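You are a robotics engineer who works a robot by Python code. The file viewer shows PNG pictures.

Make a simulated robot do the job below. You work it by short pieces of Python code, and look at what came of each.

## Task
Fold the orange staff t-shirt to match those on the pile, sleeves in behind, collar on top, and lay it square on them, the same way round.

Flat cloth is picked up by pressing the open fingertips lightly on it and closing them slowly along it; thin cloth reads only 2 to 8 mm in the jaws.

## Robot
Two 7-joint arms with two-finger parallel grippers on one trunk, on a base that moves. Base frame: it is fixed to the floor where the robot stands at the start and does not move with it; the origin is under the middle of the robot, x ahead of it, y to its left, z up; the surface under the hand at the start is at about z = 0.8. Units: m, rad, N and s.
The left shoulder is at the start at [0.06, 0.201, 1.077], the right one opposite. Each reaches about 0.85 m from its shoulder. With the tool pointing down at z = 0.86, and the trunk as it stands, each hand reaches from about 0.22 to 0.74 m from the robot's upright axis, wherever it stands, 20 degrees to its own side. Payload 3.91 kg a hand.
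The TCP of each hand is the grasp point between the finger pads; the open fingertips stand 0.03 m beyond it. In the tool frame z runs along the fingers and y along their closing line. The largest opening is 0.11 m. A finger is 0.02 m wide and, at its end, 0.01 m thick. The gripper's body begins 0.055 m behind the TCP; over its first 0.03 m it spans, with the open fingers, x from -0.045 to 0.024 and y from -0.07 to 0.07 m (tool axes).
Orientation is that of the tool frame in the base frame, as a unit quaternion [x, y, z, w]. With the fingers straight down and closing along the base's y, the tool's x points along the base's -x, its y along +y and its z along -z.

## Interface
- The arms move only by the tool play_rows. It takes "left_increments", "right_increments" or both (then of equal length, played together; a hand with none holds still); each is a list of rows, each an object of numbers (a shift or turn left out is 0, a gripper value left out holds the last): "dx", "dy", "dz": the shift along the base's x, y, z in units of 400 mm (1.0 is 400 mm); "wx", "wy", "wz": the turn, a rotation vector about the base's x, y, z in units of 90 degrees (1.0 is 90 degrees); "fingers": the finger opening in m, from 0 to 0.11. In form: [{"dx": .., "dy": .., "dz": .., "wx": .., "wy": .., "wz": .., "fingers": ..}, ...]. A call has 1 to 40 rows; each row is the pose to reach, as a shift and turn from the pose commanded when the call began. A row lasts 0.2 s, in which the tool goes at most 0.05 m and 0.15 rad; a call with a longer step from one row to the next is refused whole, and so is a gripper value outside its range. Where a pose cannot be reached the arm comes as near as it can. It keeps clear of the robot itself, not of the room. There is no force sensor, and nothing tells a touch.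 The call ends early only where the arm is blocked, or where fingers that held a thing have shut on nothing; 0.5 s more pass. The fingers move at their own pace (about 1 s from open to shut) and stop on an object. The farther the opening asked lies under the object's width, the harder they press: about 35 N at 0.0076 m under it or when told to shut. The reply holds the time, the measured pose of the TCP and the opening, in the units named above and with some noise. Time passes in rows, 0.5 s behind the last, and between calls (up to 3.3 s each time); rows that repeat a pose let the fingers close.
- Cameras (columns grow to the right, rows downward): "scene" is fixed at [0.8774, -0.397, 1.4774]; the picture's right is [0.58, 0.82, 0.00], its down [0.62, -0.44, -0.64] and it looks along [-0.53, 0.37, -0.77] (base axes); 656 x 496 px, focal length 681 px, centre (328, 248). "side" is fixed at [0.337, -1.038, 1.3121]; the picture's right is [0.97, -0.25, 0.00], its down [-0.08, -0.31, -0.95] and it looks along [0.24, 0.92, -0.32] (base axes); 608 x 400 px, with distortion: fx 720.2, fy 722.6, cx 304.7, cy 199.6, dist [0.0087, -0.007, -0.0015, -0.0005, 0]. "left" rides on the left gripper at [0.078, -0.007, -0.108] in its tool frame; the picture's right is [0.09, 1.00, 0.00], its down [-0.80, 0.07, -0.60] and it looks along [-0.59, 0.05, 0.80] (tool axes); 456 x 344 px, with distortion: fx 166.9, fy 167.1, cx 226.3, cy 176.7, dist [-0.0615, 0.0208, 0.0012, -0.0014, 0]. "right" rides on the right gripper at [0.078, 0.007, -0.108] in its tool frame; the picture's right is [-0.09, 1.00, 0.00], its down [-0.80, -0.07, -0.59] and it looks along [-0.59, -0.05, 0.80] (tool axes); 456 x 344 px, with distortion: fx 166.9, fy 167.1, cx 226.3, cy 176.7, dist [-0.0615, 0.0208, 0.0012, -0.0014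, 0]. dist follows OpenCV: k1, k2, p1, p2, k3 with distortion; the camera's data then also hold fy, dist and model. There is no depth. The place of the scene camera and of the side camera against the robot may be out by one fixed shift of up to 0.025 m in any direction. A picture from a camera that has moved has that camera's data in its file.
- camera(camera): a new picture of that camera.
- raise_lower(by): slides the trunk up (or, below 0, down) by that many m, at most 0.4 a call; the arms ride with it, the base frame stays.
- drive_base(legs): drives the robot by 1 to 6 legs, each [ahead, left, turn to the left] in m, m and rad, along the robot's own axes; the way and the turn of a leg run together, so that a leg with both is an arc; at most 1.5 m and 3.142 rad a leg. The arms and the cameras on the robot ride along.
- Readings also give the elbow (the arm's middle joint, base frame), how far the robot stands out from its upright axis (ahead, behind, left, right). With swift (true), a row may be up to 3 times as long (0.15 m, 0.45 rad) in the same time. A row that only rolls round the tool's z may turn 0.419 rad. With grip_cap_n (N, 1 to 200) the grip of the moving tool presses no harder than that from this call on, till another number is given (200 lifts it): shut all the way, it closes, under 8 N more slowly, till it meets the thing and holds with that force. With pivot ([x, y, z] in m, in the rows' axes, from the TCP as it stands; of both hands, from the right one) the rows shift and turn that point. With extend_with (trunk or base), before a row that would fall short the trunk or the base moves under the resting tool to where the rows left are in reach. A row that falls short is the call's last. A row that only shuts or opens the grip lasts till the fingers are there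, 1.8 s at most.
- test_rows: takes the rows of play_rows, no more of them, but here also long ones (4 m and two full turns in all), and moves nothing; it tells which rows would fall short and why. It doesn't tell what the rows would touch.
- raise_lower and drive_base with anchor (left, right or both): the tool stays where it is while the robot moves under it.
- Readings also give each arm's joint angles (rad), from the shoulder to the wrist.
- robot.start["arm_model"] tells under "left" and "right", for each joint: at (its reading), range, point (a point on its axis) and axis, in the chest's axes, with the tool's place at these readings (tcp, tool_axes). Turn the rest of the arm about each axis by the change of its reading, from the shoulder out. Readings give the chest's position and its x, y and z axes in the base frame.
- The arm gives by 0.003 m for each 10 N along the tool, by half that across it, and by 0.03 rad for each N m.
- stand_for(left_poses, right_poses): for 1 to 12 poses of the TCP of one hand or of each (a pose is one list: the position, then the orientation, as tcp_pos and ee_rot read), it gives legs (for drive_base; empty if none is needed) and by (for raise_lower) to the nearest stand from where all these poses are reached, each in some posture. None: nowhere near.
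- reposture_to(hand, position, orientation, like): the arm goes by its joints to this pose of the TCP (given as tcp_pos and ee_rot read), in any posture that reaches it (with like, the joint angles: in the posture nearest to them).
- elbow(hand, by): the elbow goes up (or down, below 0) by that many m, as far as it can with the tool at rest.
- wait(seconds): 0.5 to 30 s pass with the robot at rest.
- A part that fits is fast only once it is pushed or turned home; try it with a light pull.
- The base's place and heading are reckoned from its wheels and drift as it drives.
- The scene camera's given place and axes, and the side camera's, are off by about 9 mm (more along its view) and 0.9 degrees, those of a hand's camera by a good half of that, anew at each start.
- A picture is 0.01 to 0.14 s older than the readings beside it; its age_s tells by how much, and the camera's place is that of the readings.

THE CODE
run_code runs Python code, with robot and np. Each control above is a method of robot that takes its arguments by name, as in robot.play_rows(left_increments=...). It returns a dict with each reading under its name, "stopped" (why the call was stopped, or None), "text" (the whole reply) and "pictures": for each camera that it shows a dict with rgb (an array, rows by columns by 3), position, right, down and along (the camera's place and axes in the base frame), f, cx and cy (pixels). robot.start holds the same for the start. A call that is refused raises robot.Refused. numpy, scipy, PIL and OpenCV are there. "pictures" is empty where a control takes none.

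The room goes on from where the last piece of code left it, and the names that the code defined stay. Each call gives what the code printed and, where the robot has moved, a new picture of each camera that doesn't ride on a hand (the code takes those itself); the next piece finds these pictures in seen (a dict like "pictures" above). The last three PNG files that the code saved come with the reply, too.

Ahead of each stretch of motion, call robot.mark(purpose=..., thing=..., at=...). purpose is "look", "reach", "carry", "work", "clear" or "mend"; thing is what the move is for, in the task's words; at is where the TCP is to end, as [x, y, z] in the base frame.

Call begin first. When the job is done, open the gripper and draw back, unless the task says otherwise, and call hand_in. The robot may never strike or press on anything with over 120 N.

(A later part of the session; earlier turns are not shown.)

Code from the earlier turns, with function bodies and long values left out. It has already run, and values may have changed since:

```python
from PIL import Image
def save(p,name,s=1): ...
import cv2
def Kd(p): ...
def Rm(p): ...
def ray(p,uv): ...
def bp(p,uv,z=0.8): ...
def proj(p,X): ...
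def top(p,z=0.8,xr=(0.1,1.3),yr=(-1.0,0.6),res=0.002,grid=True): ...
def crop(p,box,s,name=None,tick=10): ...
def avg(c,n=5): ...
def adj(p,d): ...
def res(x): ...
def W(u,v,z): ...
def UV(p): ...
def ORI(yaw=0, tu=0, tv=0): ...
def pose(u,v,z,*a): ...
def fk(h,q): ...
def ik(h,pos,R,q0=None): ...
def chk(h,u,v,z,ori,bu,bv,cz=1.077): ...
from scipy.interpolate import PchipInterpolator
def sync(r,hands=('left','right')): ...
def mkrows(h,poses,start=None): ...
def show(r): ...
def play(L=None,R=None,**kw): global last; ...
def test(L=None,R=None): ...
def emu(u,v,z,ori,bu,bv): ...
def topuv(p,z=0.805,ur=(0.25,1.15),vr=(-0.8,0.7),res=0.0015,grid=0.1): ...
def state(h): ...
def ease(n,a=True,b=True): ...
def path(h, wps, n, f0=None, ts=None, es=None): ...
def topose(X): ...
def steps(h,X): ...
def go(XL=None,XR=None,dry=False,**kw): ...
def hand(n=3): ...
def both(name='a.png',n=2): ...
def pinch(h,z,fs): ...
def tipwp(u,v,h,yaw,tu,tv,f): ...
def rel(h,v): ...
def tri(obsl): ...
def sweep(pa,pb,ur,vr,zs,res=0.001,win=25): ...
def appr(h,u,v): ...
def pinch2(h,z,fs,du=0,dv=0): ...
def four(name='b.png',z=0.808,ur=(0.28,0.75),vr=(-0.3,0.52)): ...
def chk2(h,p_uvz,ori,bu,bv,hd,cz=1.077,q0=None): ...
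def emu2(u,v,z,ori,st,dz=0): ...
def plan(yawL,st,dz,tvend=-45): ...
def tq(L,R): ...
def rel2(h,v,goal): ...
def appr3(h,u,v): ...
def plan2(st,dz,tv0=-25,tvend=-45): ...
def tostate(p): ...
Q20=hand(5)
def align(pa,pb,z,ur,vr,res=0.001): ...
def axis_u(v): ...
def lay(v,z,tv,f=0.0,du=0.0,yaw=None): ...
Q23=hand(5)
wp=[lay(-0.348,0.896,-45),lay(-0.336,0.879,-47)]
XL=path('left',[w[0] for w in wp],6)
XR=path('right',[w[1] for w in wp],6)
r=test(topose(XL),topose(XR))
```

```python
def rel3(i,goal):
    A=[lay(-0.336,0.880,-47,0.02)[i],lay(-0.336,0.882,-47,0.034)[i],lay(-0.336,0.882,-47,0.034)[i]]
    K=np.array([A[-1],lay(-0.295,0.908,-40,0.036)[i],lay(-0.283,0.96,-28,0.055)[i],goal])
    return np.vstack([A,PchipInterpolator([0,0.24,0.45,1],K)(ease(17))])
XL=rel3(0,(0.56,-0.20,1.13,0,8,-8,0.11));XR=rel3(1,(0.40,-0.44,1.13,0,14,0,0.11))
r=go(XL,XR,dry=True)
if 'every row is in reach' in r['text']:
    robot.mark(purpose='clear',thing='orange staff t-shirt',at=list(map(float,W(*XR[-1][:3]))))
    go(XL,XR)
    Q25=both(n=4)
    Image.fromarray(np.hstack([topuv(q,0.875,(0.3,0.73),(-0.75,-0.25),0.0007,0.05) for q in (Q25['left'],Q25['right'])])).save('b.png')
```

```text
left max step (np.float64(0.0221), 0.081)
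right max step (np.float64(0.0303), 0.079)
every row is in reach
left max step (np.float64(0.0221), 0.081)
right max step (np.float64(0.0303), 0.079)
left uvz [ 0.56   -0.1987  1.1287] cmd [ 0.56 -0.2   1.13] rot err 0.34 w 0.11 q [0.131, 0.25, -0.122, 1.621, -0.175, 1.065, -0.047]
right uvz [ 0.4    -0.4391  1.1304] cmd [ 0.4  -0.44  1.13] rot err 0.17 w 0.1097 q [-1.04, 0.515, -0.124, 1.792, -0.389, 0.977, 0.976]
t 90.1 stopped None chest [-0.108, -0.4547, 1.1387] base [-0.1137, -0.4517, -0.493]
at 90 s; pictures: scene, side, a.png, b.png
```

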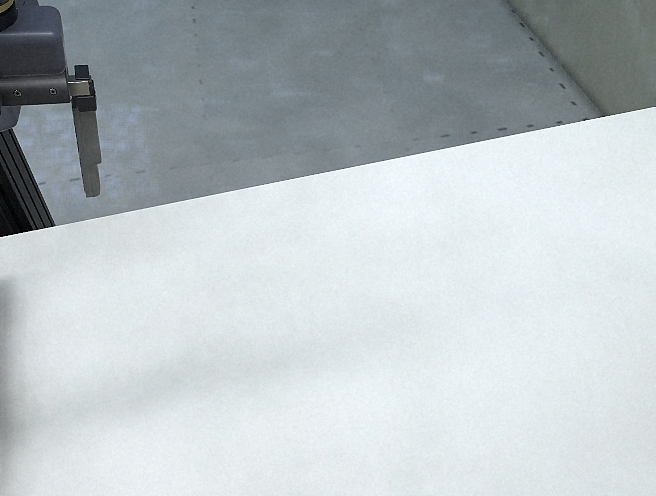

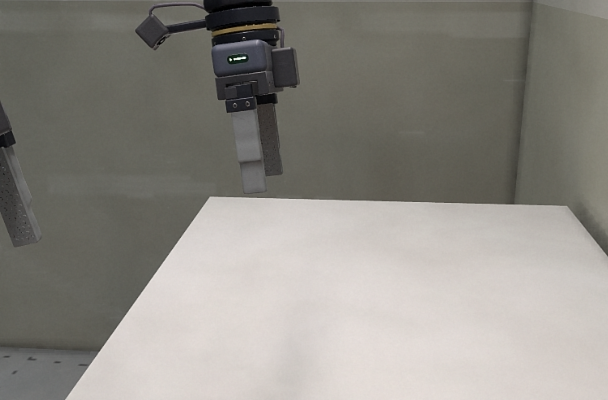

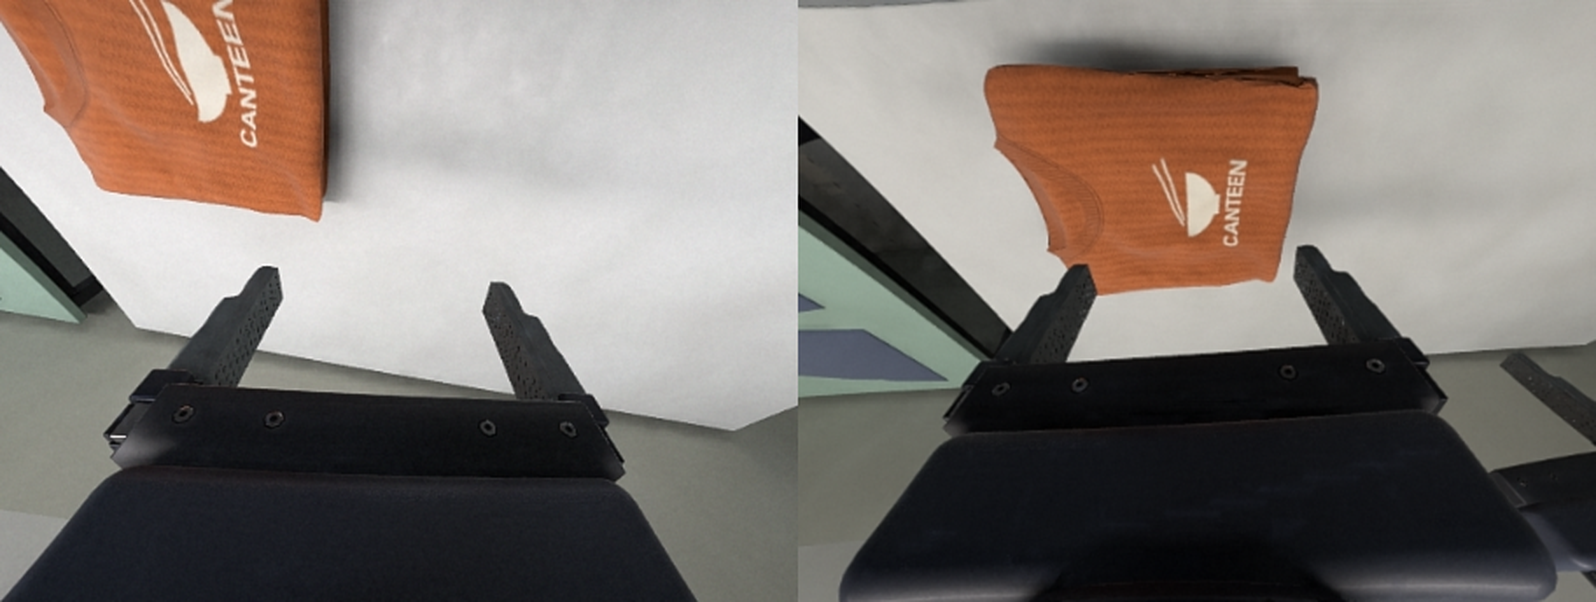

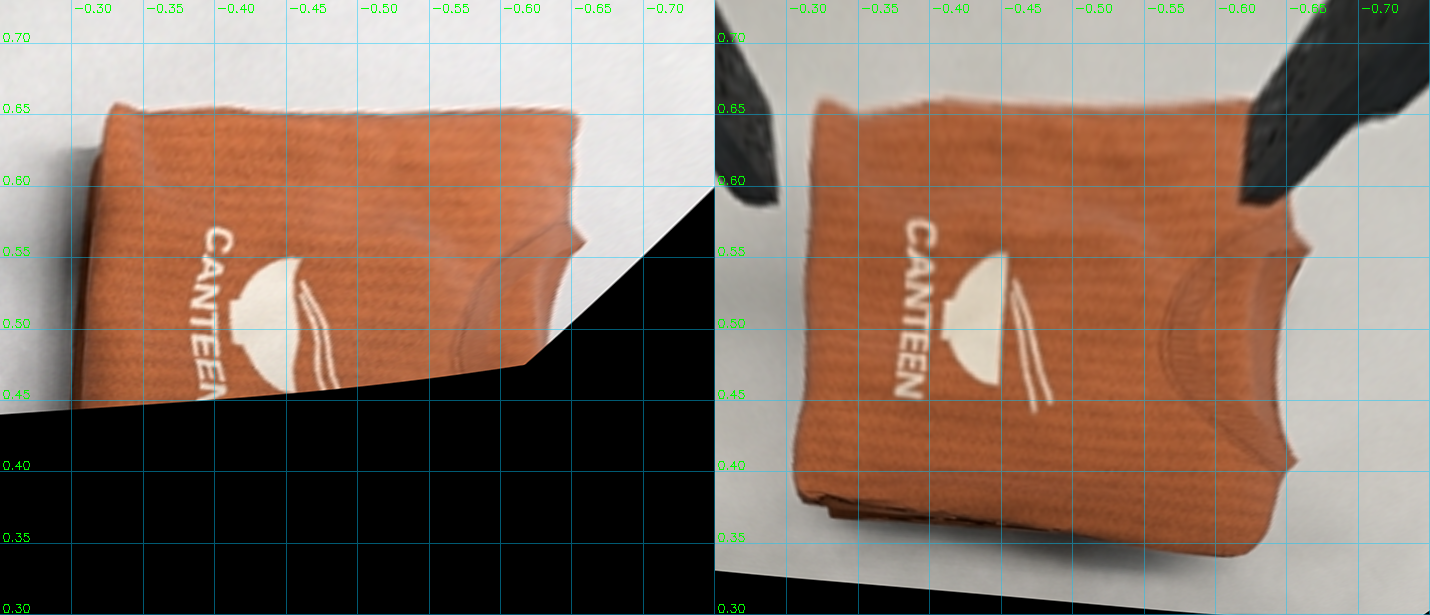

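```python
Q25=hand(8)
crop(Q25['right'],(95,20,310,180),6,'a.png')
crop(Q25['left'],(0,0,200,135),6,'b.png')
zs=np.arange(0.855,0.91,0.001)
H,S=sweep(Q25['left'],Q25['right'],(0.44,0.67),(-0.68,-0.29),zs,win=40)
for u in [0.63,0.6,0.57,0.54,0.51,0.48]:
    print(u,[ '%.3f(%.1f)'%(H[int((0.67-u)/0.001),int((-0.29-v)/0.001)],S[int((0.67-u)/0.001),int((-0.29-v)/0.001)]) for v in np.arange(-0.34,-0.65,-0.04)])
print('fold far corner',tri([(Q25['left'],(181,125.5)),(Q25['right'],(271,160.5))]))
print('collar far',tri([(Q25['left'],(24.5,64)),(Q25['right'],(142,142.5))]))
def outline(p,z,du=0,dv=0):
    im=topuv(p,z,(0.3+du,0.72+du),(-0.72+dv,-0.26+dv),0.0006,0).astype(int)
    m=((im[...,0]-im[...,2])>45).astype(np.uint8); m=cv2.morphologyEx(m,cv2.MORPH_OPEN,np.ones((5,5),np.uint8))
    cs,_=cv2.findContours(m,cv2.RETR_EXTERNAL,cv2.CHAIN_APPROX_NONE); return max(cs,key=cv2.contourArea)
cp=outline(Q20['right'],0.853,0.003,0.008)
ims=[]
for q in(Q25['left'],Q25['right']):
    im=topuv(q,0.88,(0.3,0.72),(-0.72,-0.26),0.0006,0.05); cv2.drawContours(im,[cp],-1,(0,0,255),1); ims.append(im)
Image.fromarray(np.hstack(ims)).save('c.png')
for n,c in(('pile',cp),('shirt',outline(Q25['right'],0.88))):
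    (cx,cy),(w,h),a=cv2.minAreaRect(c); print(n,round(0.72-cy*.0006,3),round(-0.26-cx*.0006,3),round(w*.0006,3),round(h*.0006,3),round(a,1),round(cv2.contourArea(c)*.0006**2,4))
```

```text
0.63 ['0.879(0.6)', '0.878(0.7)', '0.887(0.8)', '0.887(0.9)', '0.884(0.9)', '0.882(0.8)', '0.883(0.8)', '0.887(0.3)']
0.6 ['0.868(0.5)', '0.885(0.5)', '0.883(0.6)', '0.883(0.7)', '0.881(0.7)', '0.881(0.7)', '0.886(0.5)', '0.902(0.2)']
0.57 ['0.863(0.4)', '0.887(0.9)', '0.886(0.8)', '0.881(0.8)', '0.905(0.4)', '0.905(0.5)', '0.884(0.7)', '0.879(0.1)']
0.54 ['0.863(0.3)', '0.879(0.6)', '0.877(0.8)', '0.879(0.9)', '0.884(0.7)', '0.888(0.7)', '0.882(0.7)', '0.861(0.3)']
0.51 ['0.859(0.5)', '0.877(0.9)', '0.877(0.9)', '0.884(0.6)', '0.885(0.9)', '0.886(0.7)', '0.883(0.3)', '0.908(0.2)']
0.48 ['0.859(0.4)', '0.881(0.5)', '0.883(0.7)', '0.884(0.8)', '0.883(0.4)', '0.880(0.2)', '0.894(0.1)', '0.876(0.1)']
fold far corner (array([ 0.64931286, -0.32548864,  0.88533116]), [0.3, 0.2])
collar far (array([ 0.56451906, -0.67543426,  0.86310524]), [0.7, 0.5])
pile 0.508 -0.481 0.364 0.288 2.5 0.0979
shirt 0.505 -0.485 0.346 0.316 3.0 0.0952
at 90 s; pictures: a.png, b.png, c.png
```

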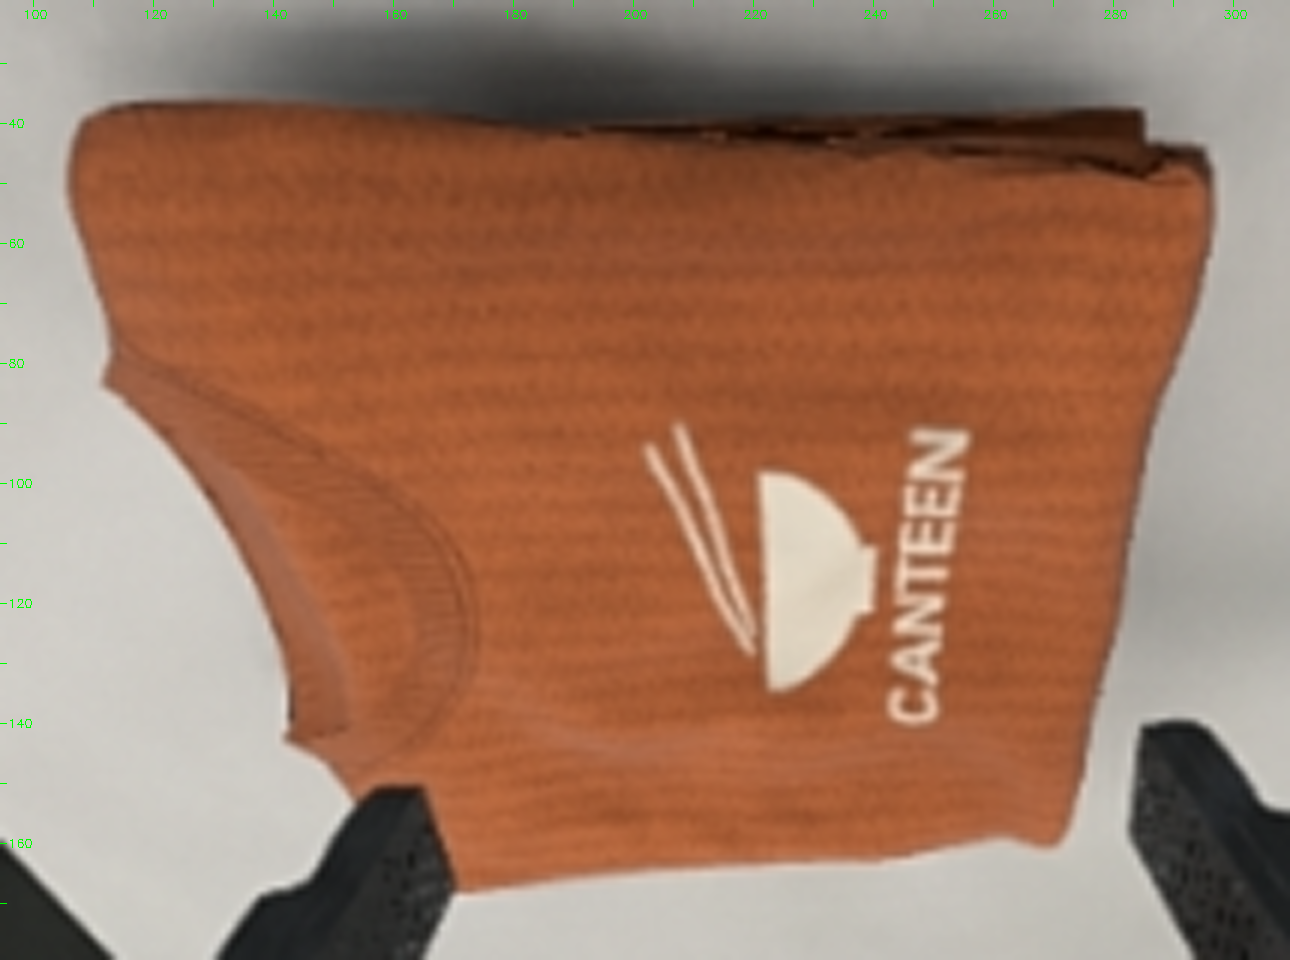

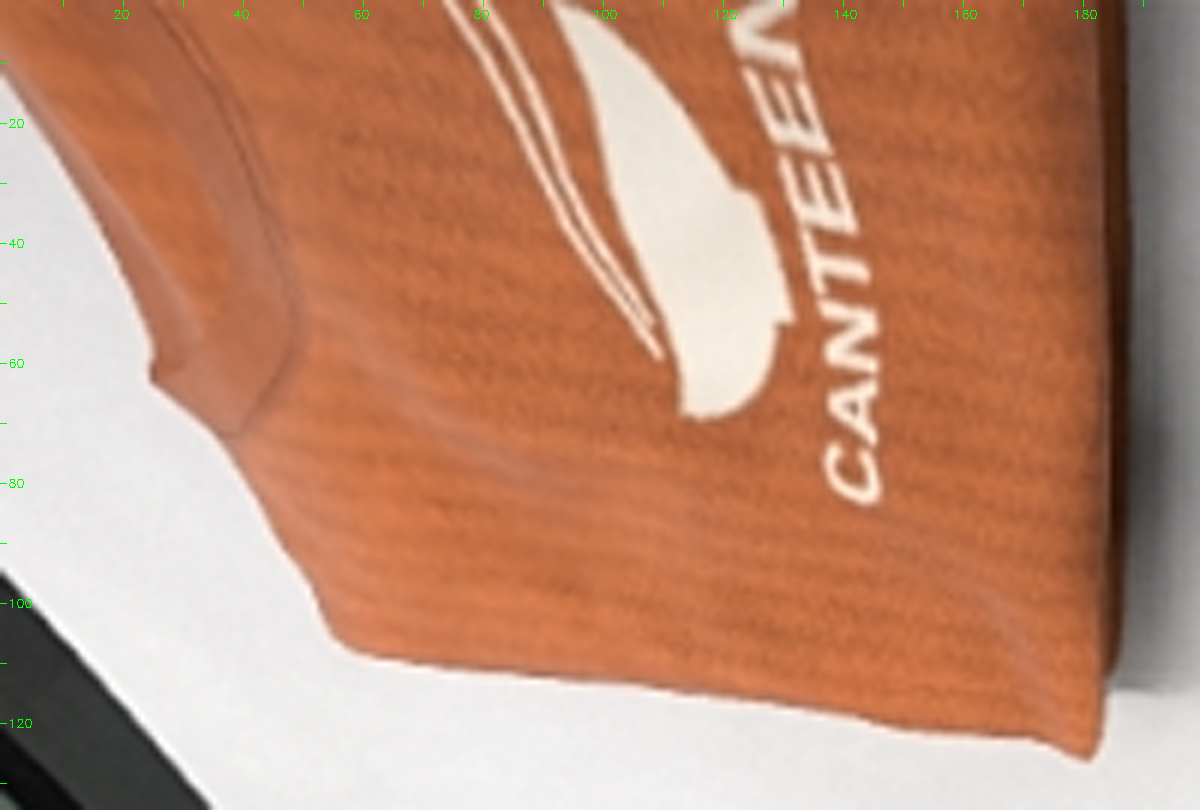

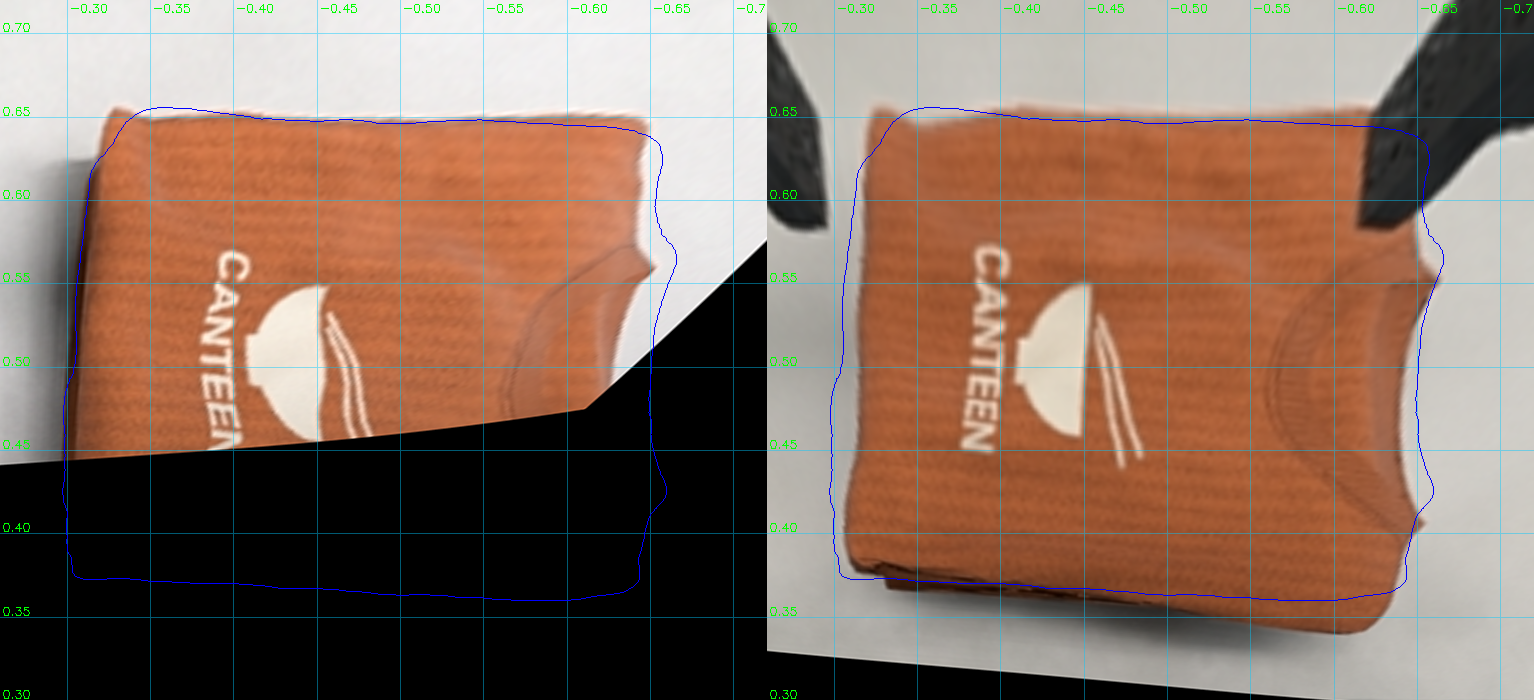

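Request:
hand_in()

```text
Handed in.
```

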